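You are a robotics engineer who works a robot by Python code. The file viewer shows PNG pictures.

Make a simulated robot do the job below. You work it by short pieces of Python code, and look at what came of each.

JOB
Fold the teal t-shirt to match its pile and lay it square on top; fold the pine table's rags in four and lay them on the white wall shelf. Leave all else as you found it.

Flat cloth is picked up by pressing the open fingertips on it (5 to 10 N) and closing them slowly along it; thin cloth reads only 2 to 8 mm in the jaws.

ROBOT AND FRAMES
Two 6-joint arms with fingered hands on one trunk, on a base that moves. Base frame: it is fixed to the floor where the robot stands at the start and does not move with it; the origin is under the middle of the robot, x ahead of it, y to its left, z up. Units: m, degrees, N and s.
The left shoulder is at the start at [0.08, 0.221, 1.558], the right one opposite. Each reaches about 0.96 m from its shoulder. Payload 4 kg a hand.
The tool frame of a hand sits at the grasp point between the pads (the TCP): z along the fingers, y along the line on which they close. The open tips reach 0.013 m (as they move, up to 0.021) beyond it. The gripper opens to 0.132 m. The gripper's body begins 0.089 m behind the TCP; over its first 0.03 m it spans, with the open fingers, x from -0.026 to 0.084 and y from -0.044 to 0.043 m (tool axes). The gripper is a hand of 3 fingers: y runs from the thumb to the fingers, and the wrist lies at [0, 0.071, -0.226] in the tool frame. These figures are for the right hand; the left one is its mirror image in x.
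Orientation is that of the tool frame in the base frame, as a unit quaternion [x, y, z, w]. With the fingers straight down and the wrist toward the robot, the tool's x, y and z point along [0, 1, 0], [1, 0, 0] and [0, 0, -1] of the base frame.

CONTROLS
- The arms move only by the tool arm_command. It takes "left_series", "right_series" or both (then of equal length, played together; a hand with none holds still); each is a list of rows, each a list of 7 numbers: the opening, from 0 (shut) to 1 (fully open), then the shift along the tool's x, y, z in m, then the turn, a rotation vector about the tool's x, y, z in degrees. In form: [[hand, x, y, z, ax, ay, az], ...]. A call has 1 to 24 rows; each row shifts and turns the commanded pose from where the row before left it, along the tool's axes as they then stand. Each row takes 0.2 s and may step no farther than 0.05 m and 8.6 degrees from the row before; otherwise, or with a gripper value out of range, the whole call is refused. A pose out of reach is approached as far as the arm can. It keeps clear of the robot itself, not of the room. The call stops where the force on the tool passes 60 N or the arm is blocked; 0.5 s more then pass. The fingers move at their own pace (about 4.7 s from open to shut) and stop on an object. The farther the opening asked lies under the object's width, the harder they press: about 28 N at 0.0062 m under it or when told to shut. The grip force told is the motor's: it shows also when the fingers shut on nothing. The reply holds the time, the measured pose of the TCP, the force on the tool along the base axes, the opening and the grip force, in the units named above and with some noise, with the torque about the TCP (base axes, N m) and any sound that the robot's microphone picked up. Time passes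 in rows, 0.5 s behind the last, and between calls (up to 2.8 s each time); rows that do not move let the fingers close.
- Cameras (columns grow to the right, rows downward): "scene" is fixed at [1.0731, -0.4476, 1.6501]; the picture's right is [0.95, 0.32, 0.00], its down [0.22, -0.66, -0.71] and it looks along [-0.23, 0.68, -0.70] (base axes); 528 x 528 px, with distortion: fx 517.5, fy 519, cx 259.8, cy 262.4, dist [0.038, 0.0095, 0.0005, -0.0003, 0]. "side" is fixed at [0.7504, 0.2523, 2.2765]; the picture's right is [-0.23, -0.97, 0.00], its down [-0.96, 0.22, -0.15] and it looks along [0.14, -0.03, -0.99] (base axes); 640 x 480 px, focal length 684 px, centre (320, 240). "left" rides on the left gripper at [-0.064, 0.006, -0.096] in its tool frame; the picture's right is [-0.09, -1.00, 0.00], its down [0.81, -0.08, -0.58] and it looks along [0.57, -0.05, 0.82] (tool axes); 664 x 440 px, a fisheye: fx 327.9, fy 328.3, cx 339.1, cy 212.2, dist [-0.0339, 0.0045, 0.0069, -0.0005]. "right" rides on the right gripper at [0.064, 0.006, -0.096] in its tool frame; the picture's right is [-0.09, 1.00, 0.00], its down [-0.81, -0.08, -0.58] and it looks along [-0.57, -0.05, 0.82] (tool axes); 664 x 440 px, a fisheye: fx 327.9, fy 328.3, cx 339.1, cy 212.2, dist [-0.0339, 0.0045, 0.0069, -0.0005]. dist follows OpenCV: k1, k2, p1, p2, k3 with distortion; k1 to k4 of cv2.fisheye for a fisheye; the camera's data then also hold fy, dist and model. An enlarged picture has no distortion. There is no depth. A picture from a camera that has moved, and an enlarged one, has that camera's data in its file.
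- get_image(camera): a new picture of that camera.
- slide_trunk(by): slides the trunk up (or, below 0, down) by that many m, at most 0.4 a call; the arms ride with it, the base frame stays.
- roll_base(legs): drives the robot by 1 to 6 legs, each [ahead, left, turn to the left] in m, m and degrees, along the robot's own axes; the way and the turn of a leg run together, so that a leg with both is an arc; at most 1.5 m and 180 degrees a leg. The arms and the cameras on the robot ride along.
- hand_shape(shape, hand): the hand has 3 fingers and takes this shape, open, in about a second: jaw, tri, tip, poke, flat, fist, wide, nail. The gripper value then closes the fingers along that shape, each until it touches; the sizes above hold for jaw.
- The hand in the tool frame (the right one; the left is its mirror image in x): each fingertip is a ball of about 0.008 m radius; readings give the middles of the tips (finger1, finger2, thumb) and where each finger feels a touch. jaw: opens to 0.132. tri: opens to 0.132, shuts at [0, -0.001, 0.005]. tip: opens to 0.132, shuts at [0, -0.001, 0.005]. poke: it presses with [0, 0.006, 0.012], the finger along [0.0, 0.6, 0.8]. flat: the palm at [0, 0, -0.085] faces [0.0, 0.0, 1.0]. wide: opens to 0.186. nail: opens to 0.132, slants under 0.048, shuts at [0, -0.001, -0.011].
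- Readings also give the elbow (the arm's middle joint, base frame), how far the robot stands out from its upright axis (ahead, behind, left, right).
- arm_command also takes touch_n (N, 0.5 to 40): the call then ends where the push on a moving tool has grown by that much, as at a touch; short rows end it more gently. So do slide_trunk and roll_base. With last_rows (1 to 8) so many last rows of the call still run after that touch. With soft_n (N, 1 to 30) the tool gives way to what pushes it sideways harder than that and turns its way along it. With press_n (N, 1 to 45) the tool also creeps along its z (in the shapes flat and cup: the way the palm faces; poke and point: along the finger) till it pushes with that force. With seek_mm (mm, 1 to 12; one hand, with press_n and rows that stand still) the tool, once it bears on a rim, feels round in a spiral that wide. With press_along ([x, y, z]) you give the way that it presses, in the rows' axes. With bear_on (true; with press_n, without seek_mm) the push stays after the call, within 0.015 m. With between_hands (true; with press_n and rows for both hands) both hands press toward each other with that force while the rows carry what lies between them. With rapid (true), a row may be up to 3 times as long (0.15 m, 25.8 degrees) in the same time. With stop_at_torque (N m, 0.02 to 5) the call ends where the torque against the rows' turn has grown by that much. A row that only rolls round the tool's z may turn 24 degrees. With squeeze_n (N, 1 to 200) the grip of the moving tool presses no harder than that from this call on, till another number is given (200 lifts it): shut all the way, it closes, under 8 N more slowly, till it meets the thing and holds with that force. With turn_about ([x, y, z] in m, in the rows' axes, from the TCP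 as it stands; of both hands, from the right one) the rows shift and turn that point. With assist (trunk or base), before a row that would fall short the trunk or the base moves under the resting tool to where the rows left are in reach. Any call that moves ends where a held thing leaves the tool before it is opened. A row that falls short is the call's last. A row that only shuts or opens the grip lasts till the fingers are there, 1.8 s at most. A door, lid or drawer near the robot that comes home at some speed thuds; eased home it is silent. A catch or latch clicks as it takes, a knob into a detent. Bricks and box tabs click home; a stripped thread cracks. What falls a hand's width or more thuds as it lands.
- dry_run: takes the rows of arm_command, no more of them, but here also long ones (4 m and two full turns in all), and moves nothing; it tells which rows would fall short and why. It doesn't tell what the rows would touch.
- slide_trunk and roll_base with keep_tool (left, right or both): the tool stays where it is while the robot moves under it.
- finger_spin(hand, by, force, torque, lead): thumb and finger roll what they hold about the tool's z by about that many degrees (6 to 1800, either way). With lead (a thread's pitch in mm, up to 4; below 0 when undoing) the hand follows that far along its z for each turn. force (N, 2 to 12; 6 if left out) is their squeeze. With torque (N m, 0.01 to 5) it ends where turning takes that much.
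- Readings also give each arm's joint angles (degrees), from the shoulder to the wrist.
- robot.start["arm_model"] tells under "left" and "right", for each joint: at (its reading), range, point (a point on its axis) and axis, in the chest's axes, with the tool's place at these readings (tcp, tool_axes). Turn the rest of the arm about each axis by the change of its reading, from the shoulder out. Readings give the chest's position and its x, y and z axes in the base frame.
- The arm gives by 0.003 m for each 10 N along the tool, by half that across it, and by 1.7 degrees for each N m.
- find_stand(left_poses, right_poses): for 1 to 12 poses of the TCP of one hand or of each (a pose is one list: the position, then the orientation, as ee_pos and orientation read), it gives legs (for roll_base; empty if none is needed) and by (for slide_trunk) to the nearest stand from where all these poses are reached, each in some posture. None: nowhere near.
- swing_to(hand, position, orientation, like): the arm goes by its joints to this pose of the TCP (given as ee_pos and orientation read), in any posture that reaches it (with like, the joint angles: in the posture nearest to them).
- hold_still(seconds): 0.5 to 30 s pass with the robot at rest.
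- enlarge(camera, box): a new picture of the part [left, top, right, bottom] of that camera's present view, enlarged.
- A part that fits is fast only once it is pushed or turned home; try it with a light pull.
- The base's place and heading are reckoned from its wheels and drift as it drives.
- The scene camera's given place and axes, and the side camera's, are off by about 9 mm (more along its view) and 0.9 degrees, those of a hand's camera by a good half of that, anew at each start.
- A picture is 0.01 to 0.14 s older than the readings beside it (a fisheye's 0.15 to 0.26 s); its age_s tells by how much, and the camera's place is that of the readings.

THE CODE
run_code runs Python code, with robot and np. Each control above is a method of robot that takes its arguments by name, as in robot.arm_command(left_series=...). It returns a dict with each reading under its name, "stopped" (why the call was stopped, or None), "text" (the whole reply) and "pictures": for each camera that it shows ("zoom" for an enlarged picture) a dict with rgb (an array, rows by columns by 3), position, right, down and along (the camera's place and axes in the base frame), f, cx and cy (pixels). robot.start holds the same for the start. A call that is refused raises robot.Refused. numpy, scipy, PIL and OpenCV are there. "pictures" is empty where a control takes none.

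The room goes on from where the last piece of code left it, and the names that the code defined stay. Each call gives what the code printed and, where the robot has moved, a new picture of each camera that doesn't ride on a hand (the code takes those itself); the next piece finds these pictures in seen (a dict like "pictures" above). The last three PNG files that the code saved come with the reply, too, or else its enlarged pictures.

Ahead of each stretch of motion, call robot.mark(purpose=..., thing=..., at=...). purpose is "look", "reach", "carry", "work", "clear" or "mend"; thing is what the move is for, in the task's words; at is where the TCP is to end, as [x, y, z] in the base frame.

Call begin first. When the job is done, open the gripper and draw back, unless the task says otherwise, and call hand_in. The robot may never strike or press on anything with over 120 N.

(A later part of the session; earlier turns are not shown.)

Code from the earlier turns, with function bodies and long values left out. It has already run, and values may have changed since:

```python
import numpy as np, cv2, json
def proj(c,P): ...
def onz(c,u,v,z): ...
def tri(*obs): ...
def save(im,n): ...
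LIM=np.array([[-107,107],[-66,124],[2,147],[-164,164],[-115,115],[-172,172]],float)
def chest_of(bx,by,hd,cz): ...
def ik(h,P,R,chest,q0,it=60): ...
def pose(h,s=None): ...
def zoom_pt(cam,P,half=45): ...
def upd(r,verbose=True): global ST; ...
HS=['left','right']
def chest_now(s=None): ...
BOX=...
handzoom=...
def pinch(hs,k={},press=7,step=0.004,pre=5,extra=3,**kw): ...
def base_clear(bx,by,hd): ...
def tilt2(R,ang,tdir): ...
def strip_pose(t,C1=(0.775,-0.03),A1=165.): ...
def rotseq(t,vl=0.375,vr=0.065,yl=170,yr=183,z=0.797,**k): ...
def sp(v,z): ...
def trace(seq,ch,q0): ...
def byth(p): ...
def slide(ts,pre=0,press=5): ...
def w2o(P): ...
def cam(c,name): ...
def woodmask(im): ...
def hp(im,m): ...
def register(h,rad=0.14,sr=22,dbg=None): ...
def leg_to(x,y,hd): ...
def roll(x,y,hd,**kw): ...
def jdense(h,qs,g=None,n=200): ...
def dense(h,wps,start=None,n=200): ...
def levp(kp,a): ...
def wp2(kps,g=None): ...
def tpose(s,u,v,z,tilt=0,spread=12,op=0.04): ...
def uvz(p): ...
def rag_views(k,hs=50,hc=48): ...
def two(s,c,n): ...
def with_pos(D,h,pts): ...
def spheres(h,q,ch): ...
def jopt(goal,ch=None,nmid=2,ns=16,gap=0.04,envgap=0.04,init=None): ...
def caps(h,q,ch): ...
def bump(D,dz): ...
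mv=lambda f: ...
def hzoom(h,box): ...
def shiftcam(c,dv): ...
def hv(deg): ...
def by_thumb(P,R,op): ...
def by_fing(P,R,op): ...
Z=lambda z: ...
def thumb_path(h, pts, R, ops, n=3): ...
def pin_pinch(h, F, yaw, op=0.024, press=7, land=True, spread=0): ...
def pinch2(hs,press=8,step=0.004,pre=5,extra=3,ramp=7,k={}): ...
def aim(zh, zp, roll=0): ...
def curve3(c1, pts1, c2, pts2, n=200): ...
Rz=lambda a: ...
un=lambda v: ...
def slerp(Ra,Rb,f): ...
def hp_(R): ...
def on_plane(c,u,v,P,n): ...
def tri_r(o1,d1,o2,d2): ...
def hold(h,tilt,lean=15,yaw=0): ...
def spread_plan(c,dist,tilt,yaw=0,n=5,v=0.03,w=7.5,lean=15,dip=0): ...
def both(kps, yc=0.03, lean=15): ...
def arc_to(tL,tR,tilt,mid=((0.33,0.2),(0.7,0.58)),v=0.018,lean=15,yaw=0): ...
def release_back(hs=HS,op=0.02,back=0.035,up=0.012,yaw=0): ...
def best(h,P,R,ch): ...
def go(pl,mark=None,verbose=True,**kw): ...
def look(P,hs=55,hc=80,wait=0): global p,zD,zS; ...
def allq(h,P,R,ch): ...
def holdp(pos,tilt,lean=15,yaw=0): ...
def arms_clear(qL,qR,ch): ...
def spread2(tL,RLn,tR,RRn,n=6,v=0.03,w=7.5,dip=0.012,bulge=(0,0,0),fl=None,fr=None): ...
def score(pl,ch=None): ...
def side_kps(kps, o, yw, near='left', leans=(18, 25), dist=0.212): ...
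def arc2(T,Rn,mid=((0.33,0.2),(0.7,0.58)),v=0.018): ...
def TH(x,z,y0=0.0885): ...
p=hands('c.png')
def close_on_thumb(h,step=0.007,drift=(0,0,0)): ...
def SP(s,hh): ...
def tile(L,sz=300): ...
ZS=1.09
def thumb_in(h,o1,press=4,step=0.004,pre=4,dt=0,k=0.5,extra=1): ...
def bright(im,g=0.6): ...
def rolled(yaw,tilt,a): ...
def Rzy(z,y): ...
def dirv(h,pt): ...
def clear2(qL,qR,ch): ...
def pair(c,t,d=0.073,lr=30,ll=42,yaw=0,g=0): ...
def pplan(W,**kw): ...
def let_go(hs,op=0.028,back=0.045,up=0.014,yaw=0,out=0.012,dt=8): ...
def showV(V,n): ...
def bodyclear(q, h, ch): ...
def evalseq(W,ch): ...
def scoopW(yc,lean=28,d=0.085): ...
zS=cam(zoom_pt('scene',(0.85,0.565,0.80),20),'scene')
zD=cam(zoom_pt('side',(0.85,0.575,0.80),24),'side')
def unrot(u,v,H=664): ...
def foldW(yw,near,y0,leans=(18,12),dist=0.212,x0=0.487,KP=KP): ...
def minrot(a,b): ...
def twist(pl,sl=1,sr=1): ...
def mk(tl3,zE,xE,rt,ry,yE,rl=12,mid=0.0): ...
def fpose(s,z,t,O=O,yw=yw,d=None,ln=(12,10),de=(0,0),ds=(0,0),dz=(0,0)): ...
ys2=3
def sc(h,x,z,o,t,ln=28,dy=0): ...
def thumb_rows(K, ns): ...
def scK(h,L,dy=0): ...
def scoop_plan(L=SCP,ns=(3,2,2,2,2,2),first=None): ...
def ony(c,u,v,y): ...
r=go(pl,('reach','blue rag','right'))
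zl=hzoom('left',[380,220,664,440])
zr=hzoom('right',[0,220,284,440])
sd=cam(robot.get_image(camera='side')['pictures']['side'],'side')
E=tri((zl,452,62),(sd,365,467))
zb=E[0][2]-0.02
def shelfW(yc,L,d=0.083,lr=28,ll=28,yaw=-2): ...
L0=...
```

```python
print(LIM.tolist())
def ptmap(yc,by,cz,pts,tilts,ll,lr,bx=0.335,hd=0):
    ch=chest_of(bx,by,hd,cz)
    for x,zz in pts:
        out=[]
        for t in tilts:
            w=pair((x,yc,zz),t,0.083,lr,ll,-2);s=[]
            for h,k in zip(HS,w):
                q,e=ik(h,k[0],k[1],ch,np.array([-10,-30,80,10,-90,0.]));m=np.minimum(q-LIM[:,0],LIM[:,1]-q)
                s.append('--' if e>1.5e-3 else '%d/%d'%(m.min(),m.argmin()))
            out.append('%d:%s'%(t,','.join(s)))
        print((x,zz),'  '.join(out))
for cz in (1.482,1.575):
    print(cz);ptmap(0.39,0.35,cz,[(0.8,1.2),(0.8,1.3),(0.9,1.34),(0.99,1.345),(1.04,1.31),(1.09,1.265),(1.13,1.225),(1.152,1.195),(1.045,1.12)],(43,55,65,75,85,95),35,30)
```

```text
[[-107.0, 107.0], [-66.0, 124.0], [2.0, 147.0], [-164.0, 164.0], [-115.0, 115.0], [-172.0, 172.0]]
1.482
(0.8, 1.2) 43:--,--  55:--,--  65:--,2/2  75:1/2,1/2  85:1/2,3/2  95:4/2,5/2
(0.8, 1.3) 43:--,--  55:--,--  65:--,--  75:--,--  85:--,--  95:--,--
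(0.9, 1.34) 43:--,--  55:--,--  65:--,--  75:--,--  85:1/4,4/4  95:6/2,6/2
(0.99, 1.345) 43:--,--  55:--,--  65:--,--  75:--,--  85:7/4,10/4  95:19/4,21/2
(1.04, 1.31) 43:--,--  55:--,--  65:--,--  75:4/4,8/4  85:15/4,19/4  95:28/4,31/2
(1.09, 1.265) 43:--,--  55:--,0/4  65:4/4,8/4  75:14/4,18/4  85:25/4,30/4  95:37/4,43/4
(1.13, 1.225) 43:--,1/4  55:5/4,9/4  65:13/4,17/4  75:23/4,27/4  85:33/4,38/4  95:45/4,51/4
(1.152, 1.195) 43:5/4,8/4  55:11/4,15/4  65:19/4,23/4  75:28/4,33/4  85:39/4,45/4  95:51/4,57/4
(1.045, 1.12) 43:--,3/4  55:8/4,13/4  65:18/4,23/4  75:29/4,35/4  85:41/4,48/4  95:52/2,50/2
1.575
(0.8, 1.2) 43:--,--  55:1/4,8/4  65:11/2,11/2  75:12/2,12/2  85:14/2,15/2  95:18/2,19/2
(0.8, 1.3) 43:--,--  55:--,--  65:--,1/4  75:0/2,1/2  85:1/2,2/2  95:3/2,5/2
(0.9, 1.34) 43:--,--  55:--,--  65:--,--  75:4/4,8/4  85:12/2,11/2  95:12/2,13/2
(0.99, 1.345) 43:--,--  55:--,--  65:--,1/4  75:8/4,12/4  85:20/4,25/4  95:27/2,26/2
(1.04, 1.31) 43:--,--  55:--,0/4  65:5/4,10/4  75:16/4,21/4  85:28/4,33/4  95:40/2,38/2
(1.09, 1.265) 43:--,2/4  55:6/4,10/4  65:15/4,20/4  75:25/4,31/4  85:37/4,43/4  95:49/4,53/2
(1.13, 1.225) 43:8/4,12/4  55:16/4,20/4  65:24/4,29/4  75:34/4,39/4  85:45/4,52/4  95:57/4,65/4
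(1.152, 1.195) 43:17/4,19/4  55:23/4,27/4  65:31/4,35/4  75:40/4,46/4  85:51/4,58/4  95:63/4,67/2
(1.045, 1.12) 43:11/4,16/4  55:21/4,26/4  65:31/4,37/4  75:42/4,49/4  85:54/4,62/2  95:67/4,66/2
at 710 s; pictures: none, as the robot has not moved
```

```python
c0=(pose('left')[0]+pose('right')[0])/2
W=[pair((0.512,0.099,0.85),57,0.084,28,28,4),pair((0.56,0.099,0.94),58,0.084,29,31,2),pair((0.64,0.10,1.02),62,0.084,30,34,0),pair((0.74,0.102,1.075),68,0.084,30,35,0)]
pl=pplan(W,v=0.04)
r=go(pl,('carry','blue rag','right'))
if r and not r['stopped']:
    robot.mark(purpose='carry',thing='blue rag',at=[0.74,0.06,1.17])
    r=upd(robot.slide_trunk(by=0.095));print(chest_now()[0])
look([0.75,0.1,1.06],hs=70,hc=130)
```

```text
rows 12 bad [] 0 margin {'left': (17, 2, 6), 'right': (18, 2, 7)} dq {'left': 12, 'right': 6} arms (np.float64(0.027), 'cam', 'cam', 0) env (np.float64(0.069), 'L', 'fing', 'pile', 1) qend {'left': [-3, -12, 125, 25, -90, -21], 'right': [-20, -10, 125, 14, -85, -3]}
t 713.3 stopped None
  left [0.7402 0.1429 1.0738] F [0.7, 3.4, -1.6] open 0.0 ff 28.4 q [-3.2, -12.3, 0.0, 126.0, 24.4, -90.3, -20.9]
  right [0.7407 0.0596 1.0739] F [1.2, 1.7, -2.5] open 0.0 ff 27.8 q [-20.2, -10.8, 0.0, 125.3, 13.3, -85.0, -2.6]
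  >> ["left joints allow a turn about the tool's z of: [130.0, -200.0]", "right joints allow a turn about the tool's z of: [170.0, -160.0]"]
t 715.2 stopped None
  left [0.7404 0.1424 1.1684] F [0.6, 3.1, -2.2] open 0.0 ff 28.3 q [-3.3, -12.2, 0.0, 126.0, 24.4, -90.3, -20.8]
  right [0.7408 0.0595 1.1679] F [1.0, 2.5, -2.6] open 0.0 ff 28.4 q [-20.2, -10.8, 0.0, 125.1, 13.3, -84.9, -2.7]
[0.2305 0.0666 1.5766]
at 717 s; pictures: scene, side, a.png, b.png
```

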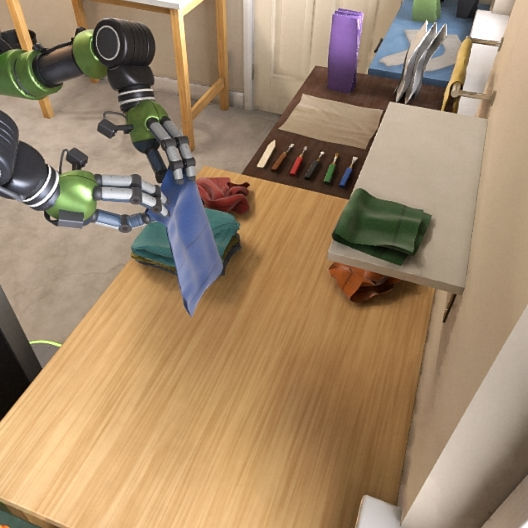

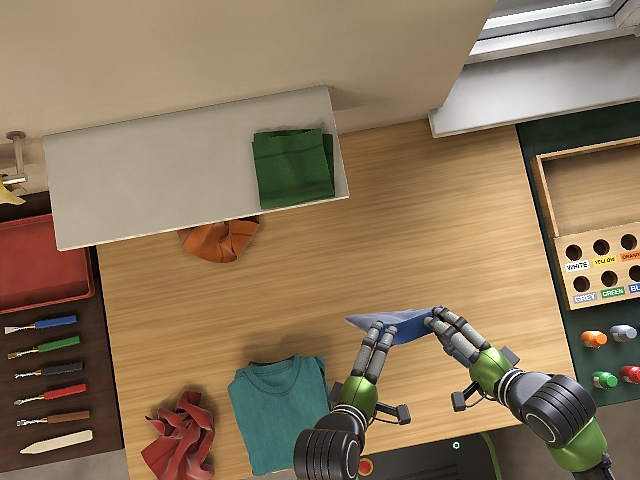

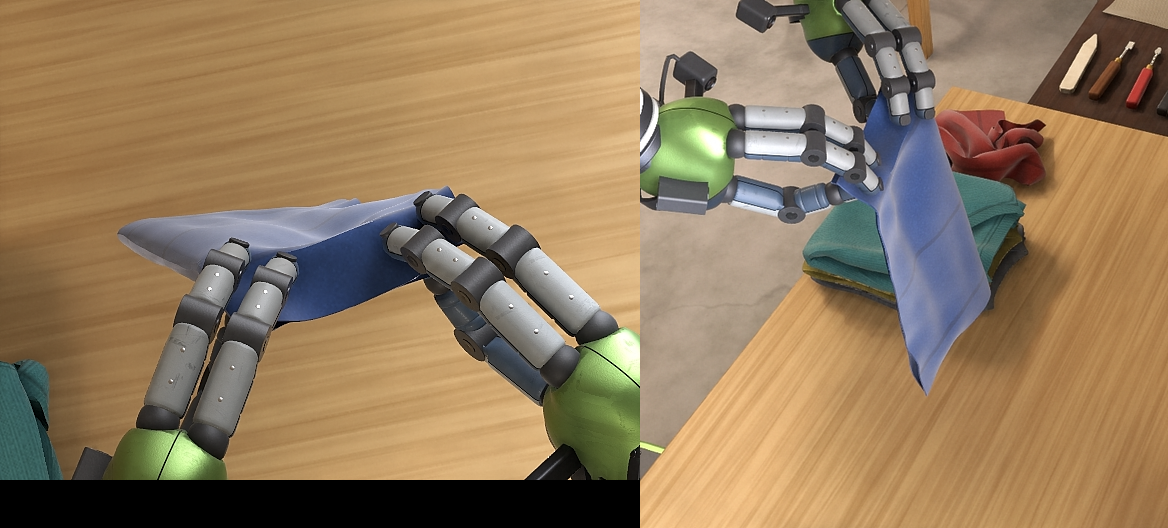

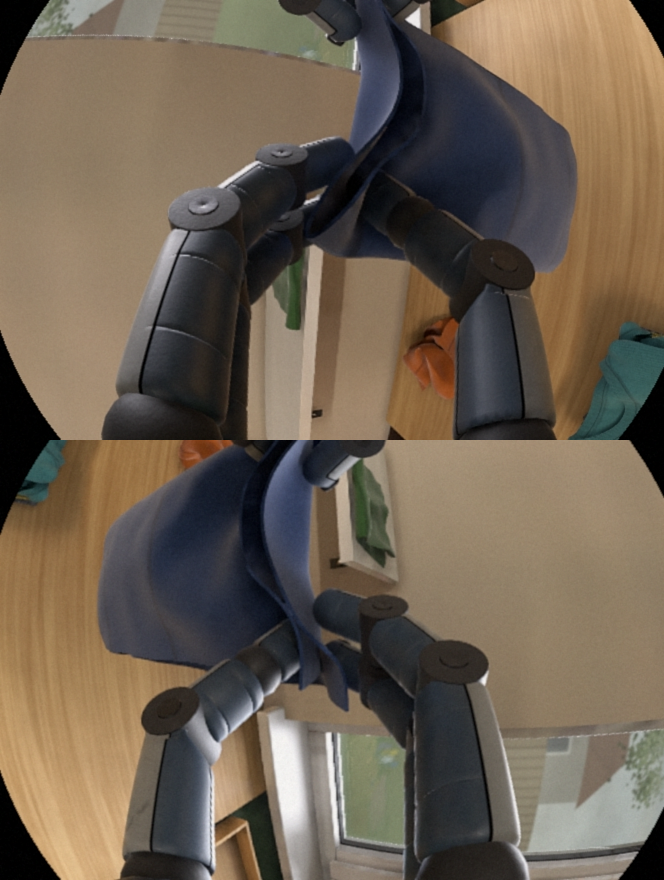

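```python
print('BL',tri((zD,118,236),(zS,990-640,300)))
print('BR',tri((zD,357,200),(zS,926-640,395)))
print('BR2',tri((p['right'],106,650-440),(zS,914-640,375)),tri((p['right'],106,650-440),(zS,926-640,395)))
z=handzoom('h.png',box=[180,20,600,330]) if False else {'left':hzoom('left',[300,20,620,340]),'right':hzoom('right',[60,0,380,320])}
save(np.hstack([bright(z[h]['rgb']) for h in HS]),'h.png')
zS2=cam(zoom_pt('scene',[0.76,0.1,0.97],60),'scene');save(bright(zS2['rgb']),'c.png')
```

```text
BL (array([0.7826, 0.189 , 0.9269]), [0.0018, 0.0018])
BR (array([0.7746, 0.0542, 0.9378]), [0.0041, 0.0041])
BR2 (array([0.7618, 0.0625, 0.9478]), [0.0033, 0.0033]) (array([0.7717, 0.0618, 0.9252]), [0.0031, 0.0031])
at 721 s; pictures: h.png, c.png
```

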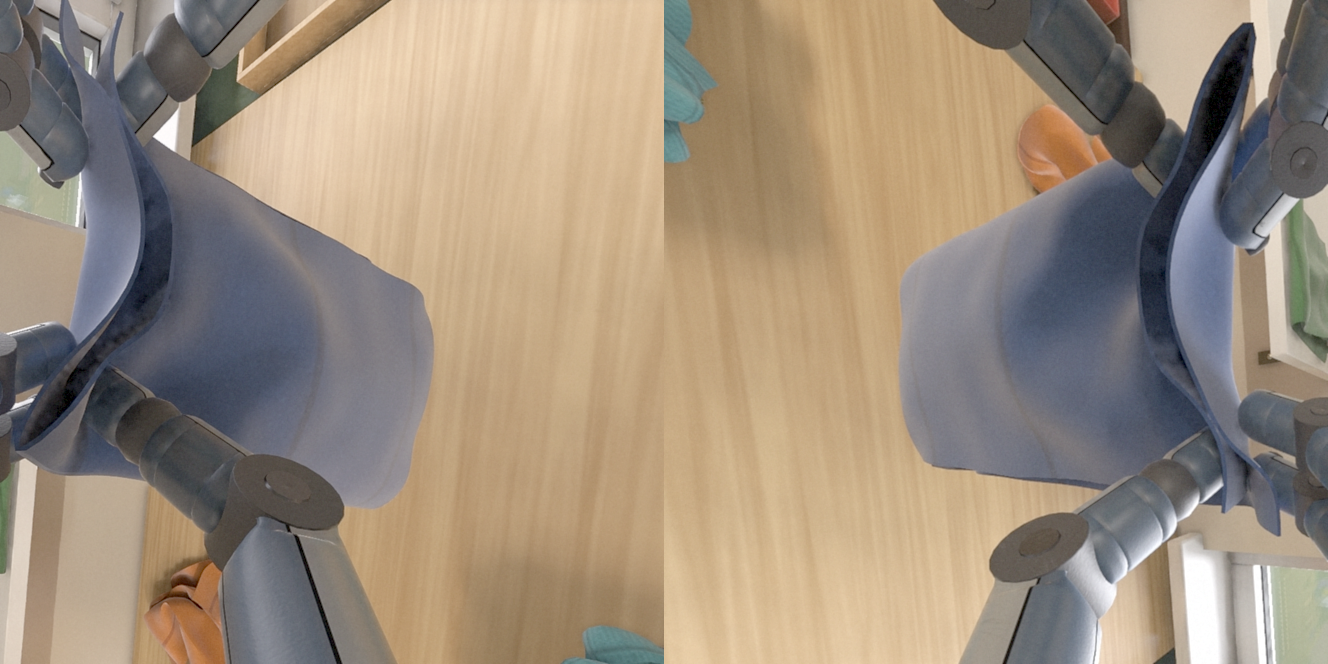

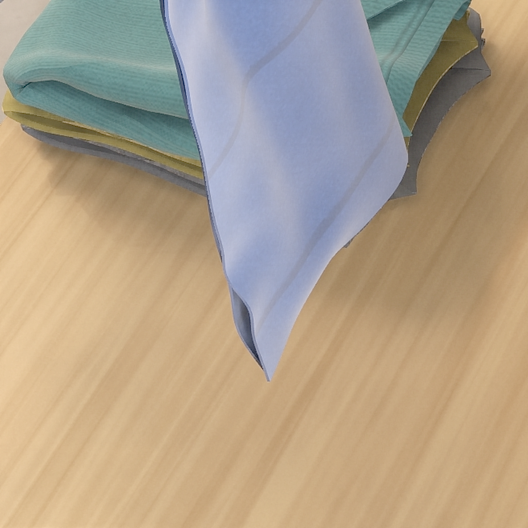

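```python
robot.mark(purpose='carry',thing='blue rag',at=[0.843,0.335,1.168])
roll(0.335,0.34,0)
def pr(x,y,z,t,yaw=-2,d=0.084,dz=0.007,dx=0.0,lr=30,ll=33):
    a,b=pair((x,y,z),t,d,lr,ll,yaw);o=Z(dz/2)-hv(yaw)*dx/2
    return (a[0]-o,a[1],0),(b[0]+o,b[1],0)
W=[pr(0.885,0.385,1.25,78,-1,dz=0.005),pr(0.94,0.39,1.305,82),pr(1.0,0.39,1.318,80),pr(1.04,0.389,1.312,76)]
pl=pplan(W,v=0.03)
r=go(pl,('work','blue rag','right'))
look([1.04,0.39,1.17],hs=70,hc=130)
```

```text
t 724.7 stopped None
  left [0.8394 0.4123 1.1693] F [1.1, 3.4, -1.4] open 0.0 ff 27.8 q [-3.3, -12.2, 0.0, 126.1, 24.4, -90.4, -20.8]
  right [0.8397 0.3292 1.1695] F [1.6, 2.2, -2.8] open 0.0 ff 27.9 q [-20.1, -10.8, 0.0, 125.4, 13.4, -85.0, -2.7]
[0.3254, 0.3425, -0.2] []
rows 11 bad [] 0 margin {'left': (18, 4, 10), 'right': (20, 2, 2)} dq {'left': 6, 'right': 5} arms (np.float64(0.042), 'cam', 'cam', 3) env (np.float64(0.128), 'L', 'fing', 'wall', 10) qend {'left': [0, 22, 105, 26, -97, -22], 'right': [-15, 23, 105, 13, -92, -5]}
t 727.8 stopped None
  left [1.0414 0.4323 1.3087] F [0.9, 3.6, -0.9] open 0.0 ff 27.3 q [0.3, 21.6, 0.0, 106.8, 25.8, -97.1, -20.9]
  right [1.0389 0.3482 1.3148] F [1.4, 2.4, -2.6] open 0.0 ff 28.1 q [-15.6, 22.5, 0.0, 106.9, 12.6, -92.5, -4.9]
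  >> ["left joints allow a turn about the tool's z of: [130.0, -200.0]", "right joints allow a turn about the tool's z of: [180.0, -160.0]"]
at 730 s; pictures: scene, side, a.png, b.png
```

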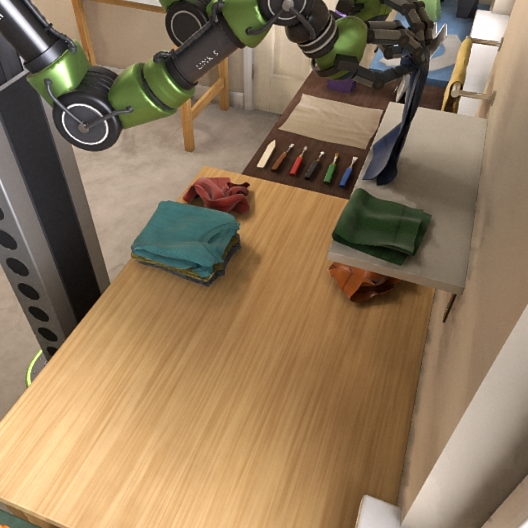

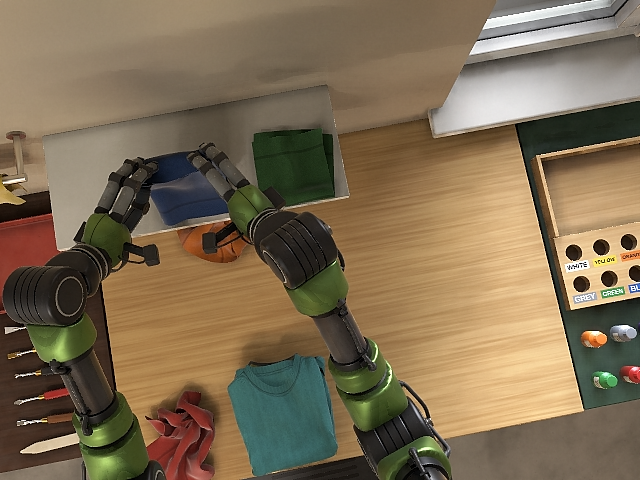

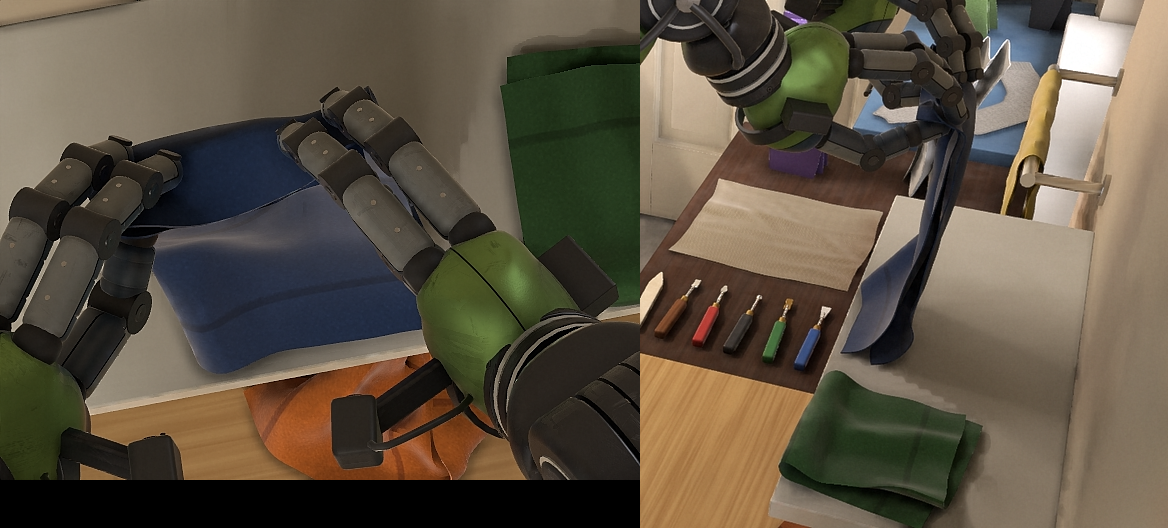

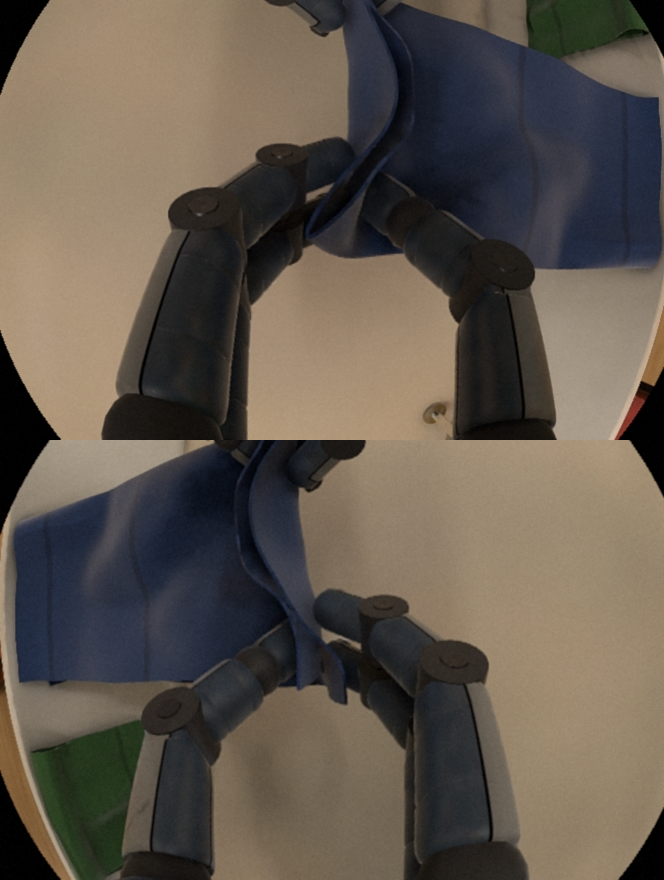

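```python
zS2=cam(zoom_pt('scene',[1.03,0.37,1.11],45),'scene');zD2=cam(zoom_pt('side',[1.03,0.39,1.09],45),'side');save(np.hstack([bright(zS2['rgb']),np.pad(bright(zD2['rgb']),((0,48),(0,0),(0,0)))]),'c.png')
z={'left':hzoom('left',[440,40,664,300]),'right':hzoom('right',[0,40,240,300])}
save(np.hstack([bright(z[h]['rgb']) for h in HS]),'h.png')
```

```text
at 734 s; pictures: c.png, h.png
```

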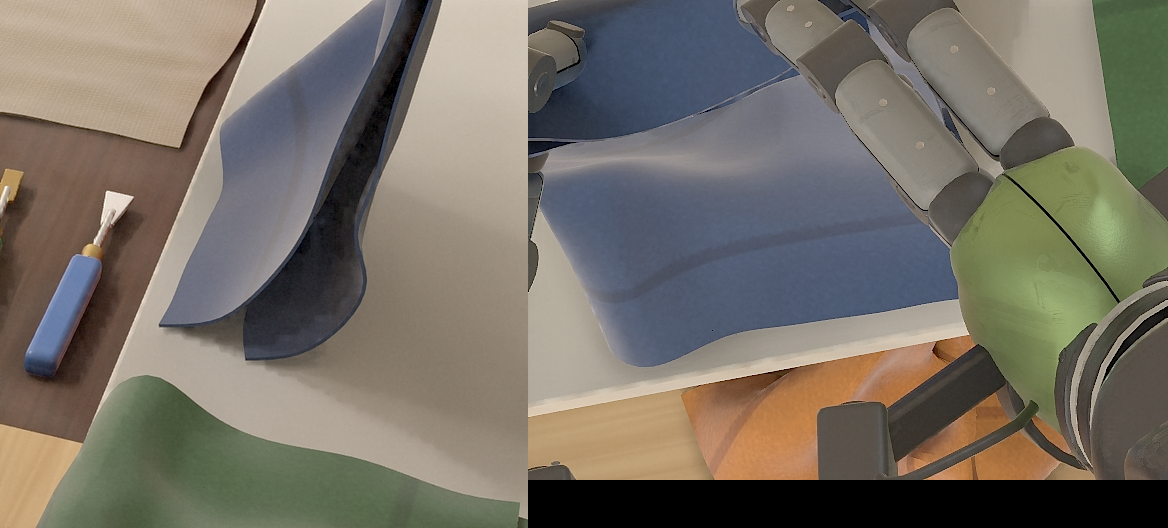

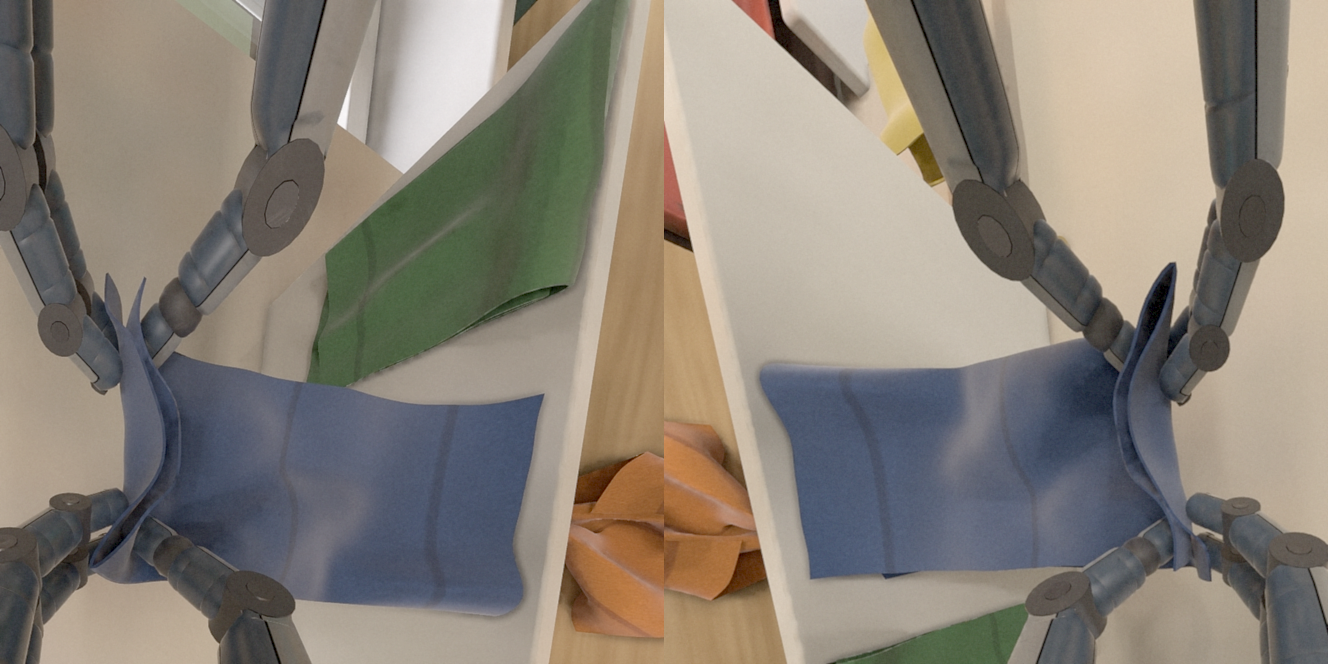

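```python
print('front corner',tri((zS2,161,325),(z['left'],544,394),(z['right'],811-664,578)),onz(zS2,161,325,ZS+0.002))
print('back corner',tri((zS2,246,360),(z['right'],883-664,578)),onz(zS2,246,360,ZS+0.002))
print('crease end',tri((zS2,221,127),(z['right'],760-664,372),(zD2,632-528,364)))
print([np.round(onz(zD2,u-528,v,ZS+0.004),4) for u,v in [(615,355),(640,366),(700,345),(760,330),(860,315),(955,299)]])
print([np.round(onz(zD2,u-528,v,ZS),4) for u,v in [(530,408),(750,368),(965,328)]])
```

```text
front corner (array([1.0012, 0.3388, 1.095 ]), [0.004, 0.0029, 0.0019]) [1.0044 0.3455 1.092 ]
back corner (array([1.0301, 0.3301, 1.0951]), [0.0031, 0.0031]) [1.0326 0.3366 1.092 ]
crease end (array([1.0033, 0.4555, 1.0954]), [0.0012, 0.0058, 0.0052])
[array([1.009 , 0.4657, 1.094 ]), array([1.0037, 0.4584, 1.094 ]), array([1.0062, 0.438 , 1.094 ]), array([1.0068, 0.418 , 1.094 ]), array([1.0046, 0.3851, 1.094 ]), array([1.003 , 0.3538, 1.094 ])]
[array([0.9987, 0.4968, 1.09  ]), array([0.996 , 0.4242, 1.09  ]), array([0.9937, 0.3528, 1.09  ])]
at 734 s; pictures: none, as the robot has not moved
```

```python
W=[pr(1.062,0.389,1.312,75),pr(1.082,0.389,1.295,71),pr(1.105,0.389,1.268,66)]
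pl=pplan(W,v=0.018)
r=go(pl,('work','blue rag','right'))
def look2(P=[1.06,0.38,1.12],hc=60):
    global zS2,zD2,z
    zS2=cam(zoom_pt('scene',P,hc),'scene');zD2=cam(zoom_pt('side',[P[0],P[1]+0.01,1.09],60),'side');save(np.hstack([bright(zS2['rgb']),np.pad(bright(zD2['rgb']),((0,48),(0,0),(0,0)))]),'c.png')
    z={'left':hzoom('left',[340,20,664,344]),'right':hzoom('right',[0,20,324,344])}
    save(np.hstack([bright(z[h]['rgb']) for h in HS]),'h.png')
look2()
```

```text
rows 6 bad [] 0 margin {'left': (18, 4, 0), 'right': (22, 4, 2)} dq {'left': 4, 'right': 4} arms (np.float64(0.042), 'cam', 'cam', 0) env (np.float64(0.059), 'L', 'fing', 'wall', 5) qend {'left': [0, 33, 84, 25, -96, -22], 'right': [-13, 33, 86, 16, -92, -6]}
t 739.4 stopped None
  left [1.1069 0.4305 1.2642] F [0.3, 3.5, -1.5] open 0.0 ff 27.9 q [0.1, 32.7, 0.0, 85.3, 25.6, -97.1, -21.7]
  right [1.1038 0.3468 1.2717] F [1.3, 1.8, -2.3] open 0.0 ff 28.3 q [-12.9, 32.8, 0.0, 86.7, 16.6, -92.6, -5.5]
  >> ["left joints allow a turn about the tool's z of: [130.0, -200.0]", "right joints allow a turn about the tool's z of: [180.0, -160.0]"]
at 741 s; pictures: scene, side, c.png, h.png
```

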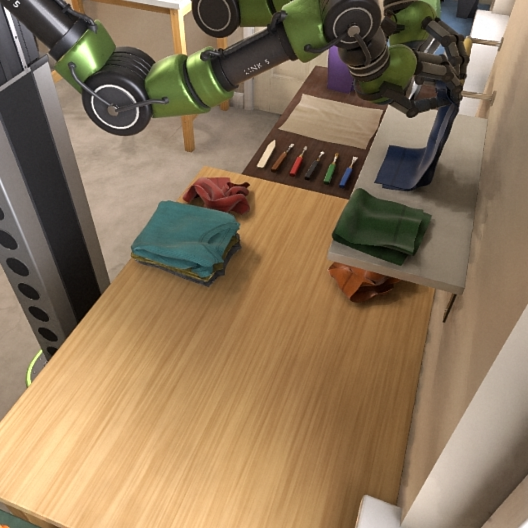

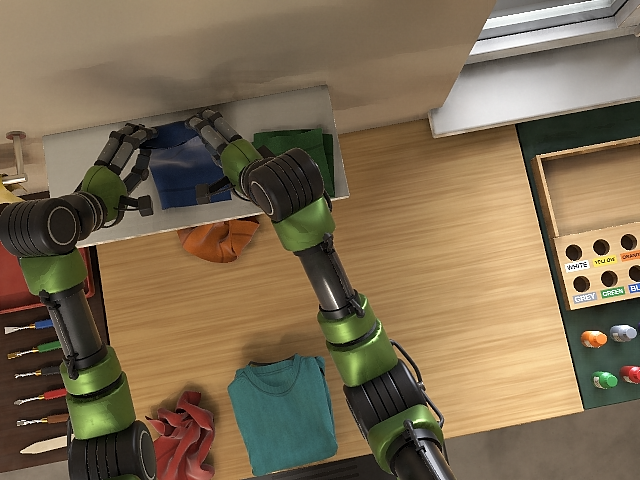

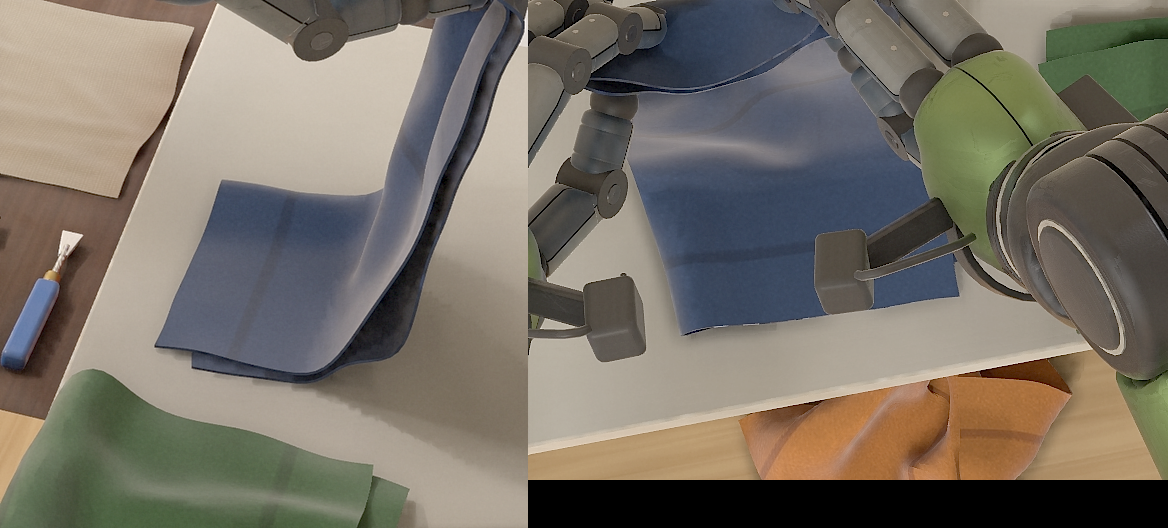

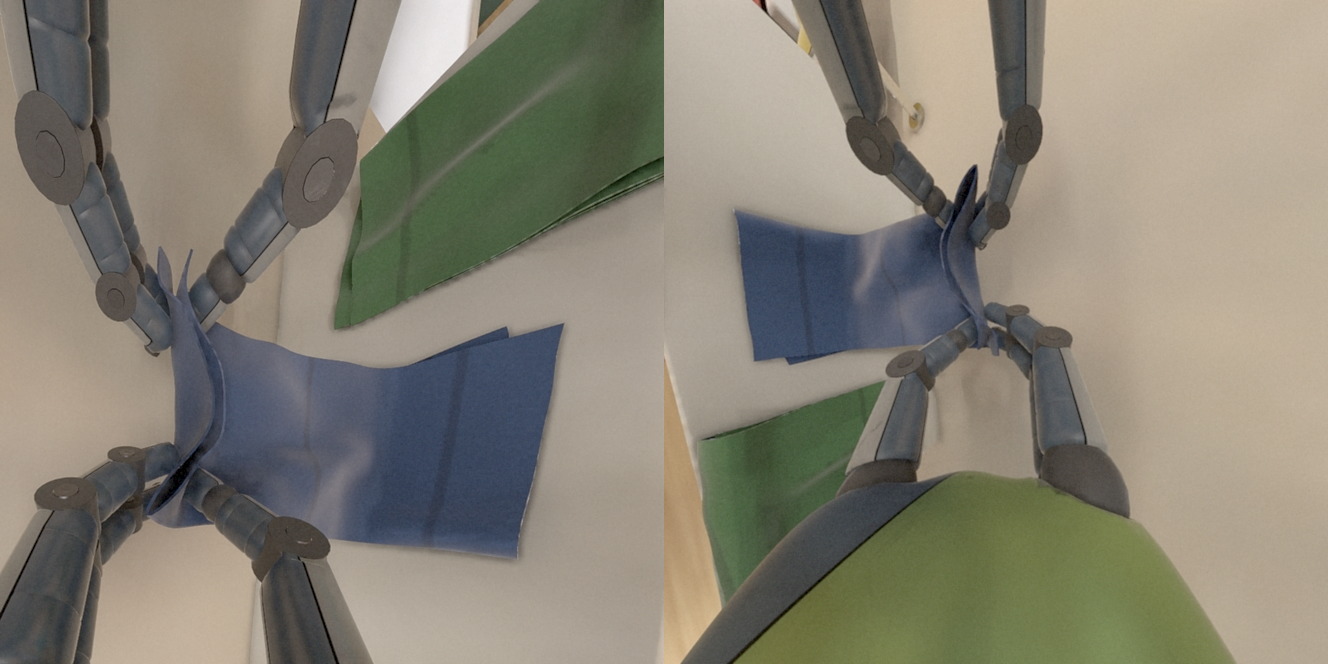

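```python
print('front corner',onz(zS2,155,347,ZS+0.006),onz(zD2,959-528,296,ZS+0.006),onz(z['left'],564,323,ZS+0.006),onz(z['right'],754-664,360,ZS+0.006))
print('back corner',onz(zS2,192,368,ZS+0.002),onz(z['left'],507,327,ZS+0.002),onz(z['right'],790-664,365,ZS+0.002))
print('crease end',onz(zS2,221,181,ZS+0.006),onz(zD2,683-528,335,ZS+0.004),onz(z['left'],518,558,ZS+0.004),onz(z['right'],734-664,209,ZS+0.004))
print('crease on',onz(zD2,655-528,240,ZS+0.005),onz(zS2,340,194,ZS+0.006),'free edge on',onz(zS2,305,376,ZS+0.005))
# held corners
print('held L corner',tri((z['left'],148,513),(z['right'],975-664,165)),pose('left')[0])
print('held R corners',tri((z['left'],160,246),(z['right'],997-664,356)),tri((z['left'],191,247),(z['right'],980-664,349)),pose('right')[0])
for h,P in (('left',tri((z['left'],148,513),(z['right'],975-664,165))[0]),('right',tri((z['left'],160,246),(z['right'],997-664,356))[0]),('right',tri((z['left'],191,247),(z['right'],980-664,349))[0])):
    print(h,np.round(pose(h)[1].T@(P-pose(h)[0]),4),np.round(P-pose(h)[0],4))
```

```text
front corner [1.0268 0.3364 1.096 ] [1.0239 0.3427 1.096 ] [1.0212 0.3372 1.096 ] [1.0228 0.3351 1.096 ]
back corner [1.0433 0.333  1.092 ] [1.0383 0.3269 1.092 ] [1.0403 0.3244 1.092 ]
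crease end [1.033  0.4687 1.096 ] [1.0336 0.4638 1.094 ] [1.0306 0.4578 1.094 ] [1.0327 0.4559 1.094 ]
crease on [1.0777 0.4677 1.095 ] [1.0847 0.4763 1.096 ] free edge on [1.0876 0.3391 1.095 ]
held L corner (array([1.0886, 0.4421, 1.2854]), [0.0012, 0.0012]) [1.1069 0.4305 1.2642]
held R corners (array([1.1   , 0.3252, 1.2828]), [0.0009, 0.0009]) (array([1.0878, 0.3331, 1.2752]), [0.0002, 0.0002]) [1.1038 0.3468 1.2717]
left [-0.0049  0.0117 -0.0275] [-0.0183  0.0116  0.0212]
right [-0.0151  0.0088 -0.0173] [-0.0038 -0.0216  0.0111]
right [-0.0045 -0.0032 -0.0207] [-0.016  -0.0137  0.0035]
at 741 s; pictures: none, as the robot has not moved
```

```python
W=[pr(1.133,0.393,1.232,59,dz=0.006),pr(1.156,0.398,1.19,52,dz=0.004,dx=0.002),pr(1.14,0.401,1.178,49,dz=0.002,dx=0.004),pr(1.105,0.403,1.165,47,dz=0.001,dx=0.006),pr(1.078,0.404,1.142,45,dz=0,dx=0.007),pr(1.069,0.404,1.125,44,dz=0,dx=0.007)]
pl=pplan(W,v=0.02)
r=go(pl,('work','blue rag','right'))
look2([1.09,0.39,1.11],60)
```

```text
rows 13 bad [] 0 margin {'left': (13, 4, 10), 'right': (20, 4, 9)} dq {'left': 8, 'right': 8} arms (np.float64(0.042), 'cam', 'cam', 2) env (np.float64(0.002), 'L', 'fing', 'wall', 5) qend {'left': [1, 35, 65, 25, -101, -21], 'right': [-14, 34, 67, 22, -95, -2]}
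t 748.1 stopped None
  left [1.0736 0.4454 1.1245] F [0.3, 2.9, 0.2] open 0.0 ff 28.0 q [1.4, 33.9, 0.0, 66.5, 25.4, -101.5, -20.9]
  right [1.0635 0.3624 1.1249] F [1.4, 1.8, -1.0] open 0.0 ff 27.9 q [-13.7, 33.1, 0.0, 68.9, 21.6, -95.3, -1.3]
  >> ["left joints allow a turn about the tool's z of: [140.0, -190.0]", "right joints allow a turn about the tool's z of: [170.0, -160.0]"]
at 748 s; pictures: scene, side, c.png, h.png
```

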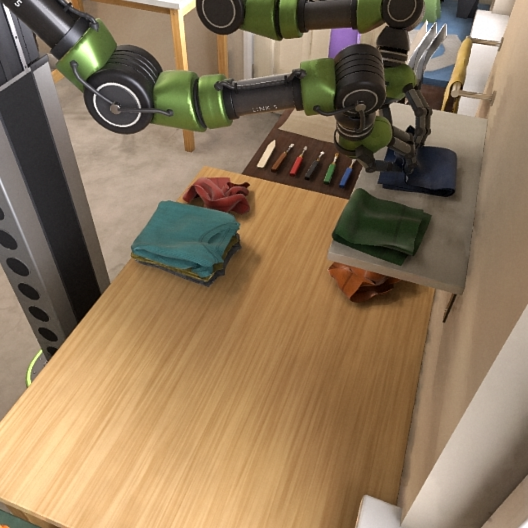

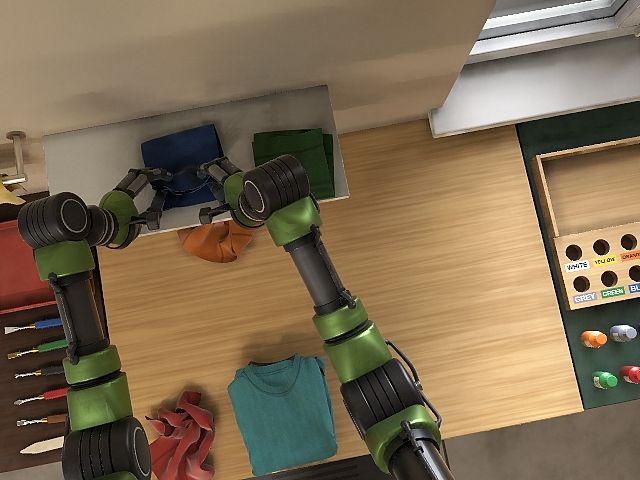

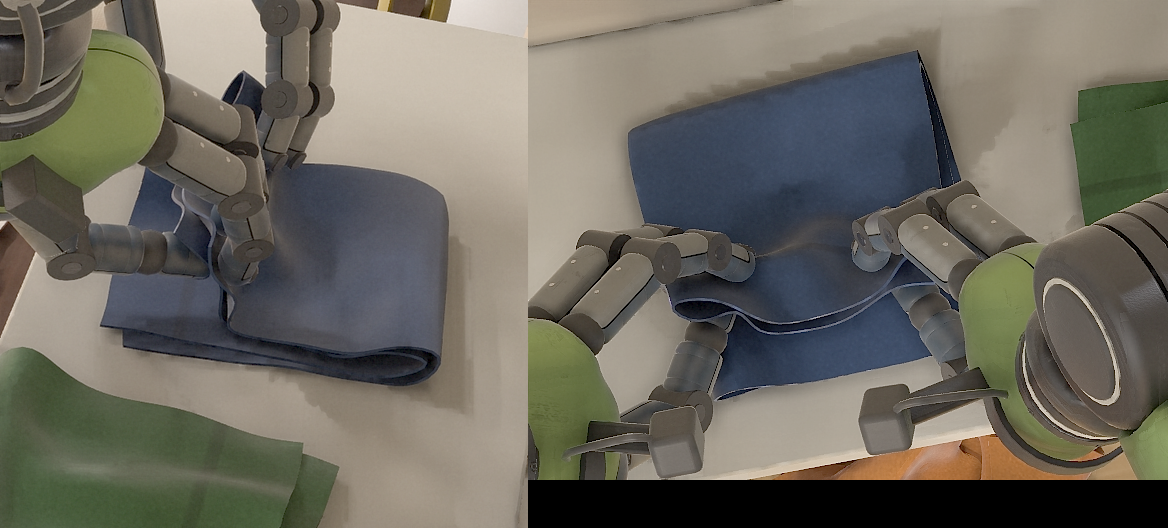

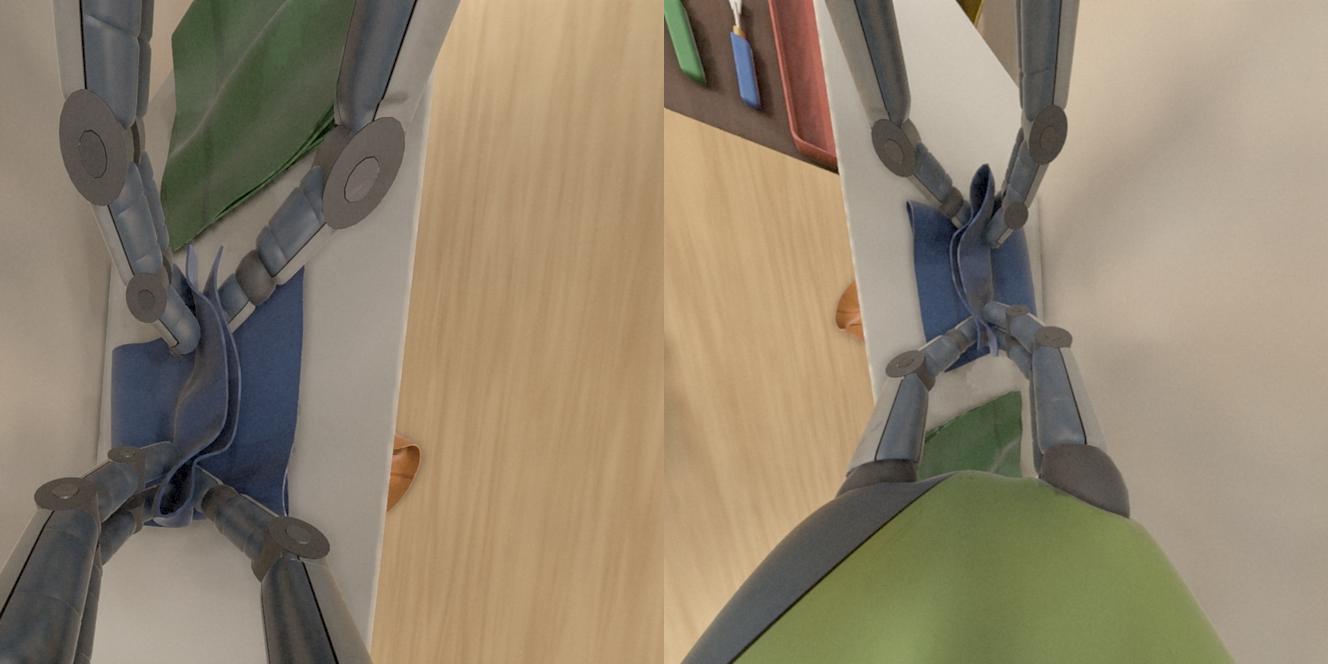

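```python
pl=let_go(HS,op=0.026,back=0.055,up=0.014,yaw=-2,out=0.006,dt=6)
# ease down a little while opening
for h in HS: pl[h]=[(P-Z(0.004),R,g) for P,R,g in pl[h]]
r=go(pl,('clear','blue rag','right'))
look2([1.09,0.39,1.11],60)
```

```text
rows 7 bad [] 0 margin {'left': (9, 4, 5), 'right': (16, 4, 5)} dq {'left': 7, 'right': 7} arms (np.float64(0.041), 'cam', 'cam', 0) env (np.float64(0.005), 'L', 'fing', 'shelf', 0) qend {'left': [3, 21, 89, 26, -105, -20], 'right': [-16, 21, 90, 20, -98, 1]}
t 750.0 stopped None
  left [1.0101 0.4531 1.1451] F [0.5, 3.1, -0.9] open 0.0258 ff 0.0 q [2.5, 20.8, 0.0, 89.4, 26.3, -105.5, -19.7]
  right [1.     0.3582 1.145 ] F [1.4, 1.5, -2.3] open 0.0266 ff 0.1 q [-15.5, 20.3, 0.0, 90.9, 19.8, -98.0, 1.1]
  >> ["left joints allow a turn about the tool's z of: [140.0, -190.0]", "right joints allow a turn about the tool's z of: [170.0, -170.0]"]
at 750 s; pictures: scene, side, c.png, h.png
```

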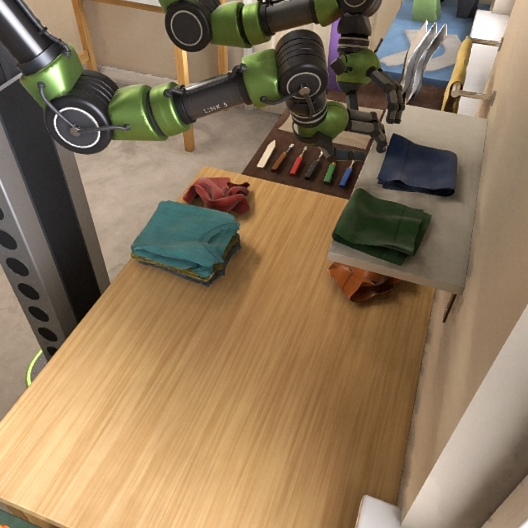

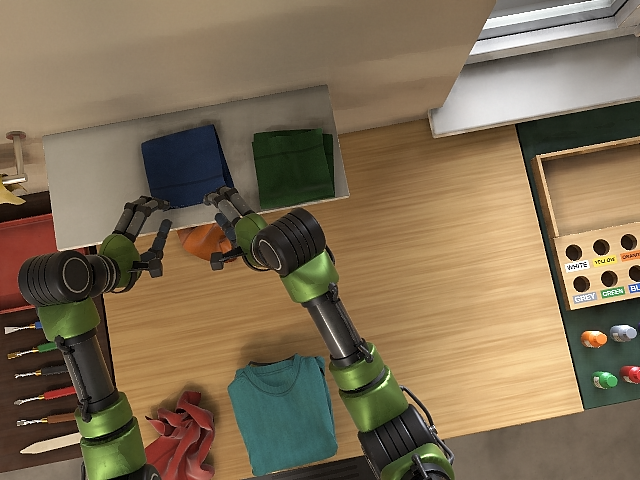

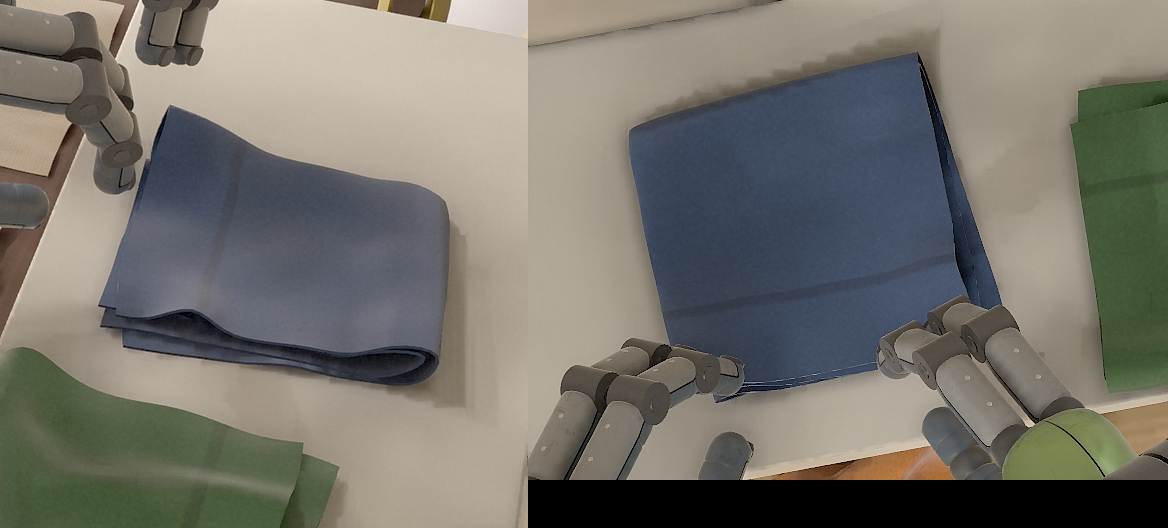

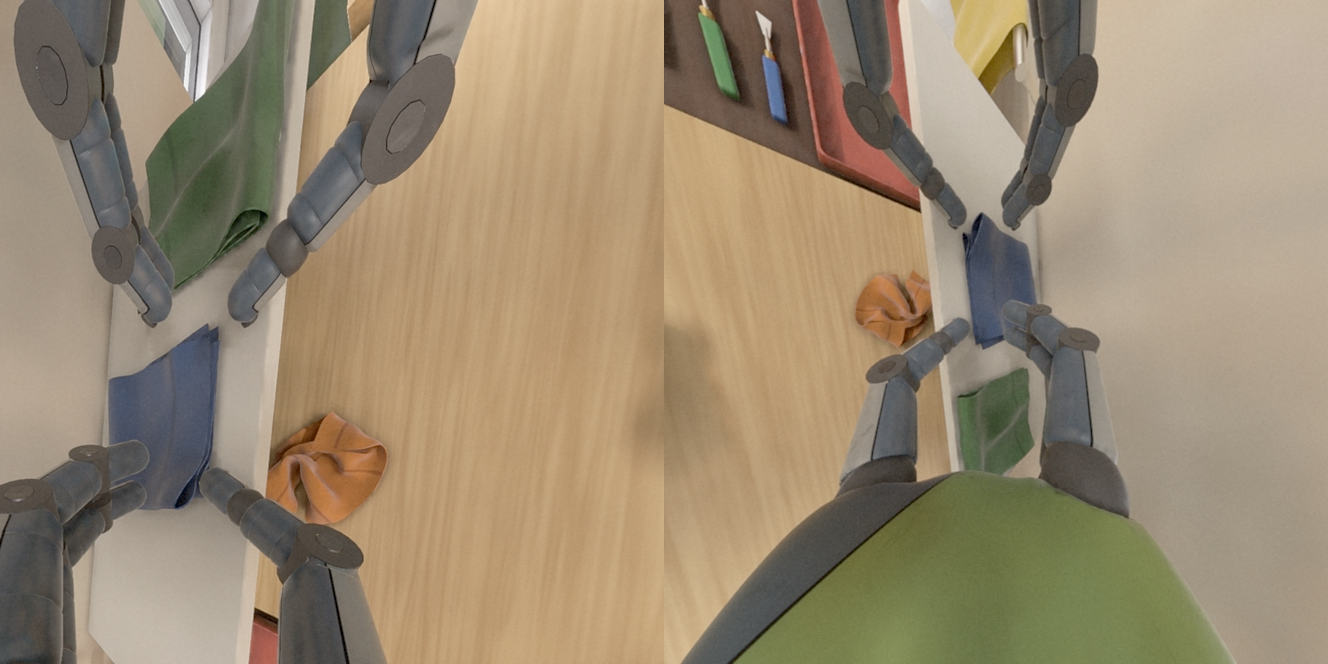

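```python
BOX['blue']=([1.022,0.325,1.09],[1.17,0.475,1.115])
def hz_pt(h,P,half=60):
    pp=cam(robot.get_image(camera=h)['pictures'][h],h);u,v=proj(pp,np.array(P,float))[0]
    u=min(max(u,half),664-half);v=min(max(v,half),440-half)
    return hzoom(h,[int(u-half),int(v-half),int(u+half),int(v+half)])
PO=[1.02,0.41,0.80]
oL=hz_pt('left',PO,50);oR=hz_pt('right',PO,50)
save(np.hstack([bright(oL['rgb']),bright(oR['rgb'])]),'h.png')
oS=cam(zoom_pt('scene',PO,45),'scene');oD=cam(zoom_pt('side',PO,50),'side');two(oD,oS,'a.png')
```

```text
at 750 s; pictures: h.png, a.png
```

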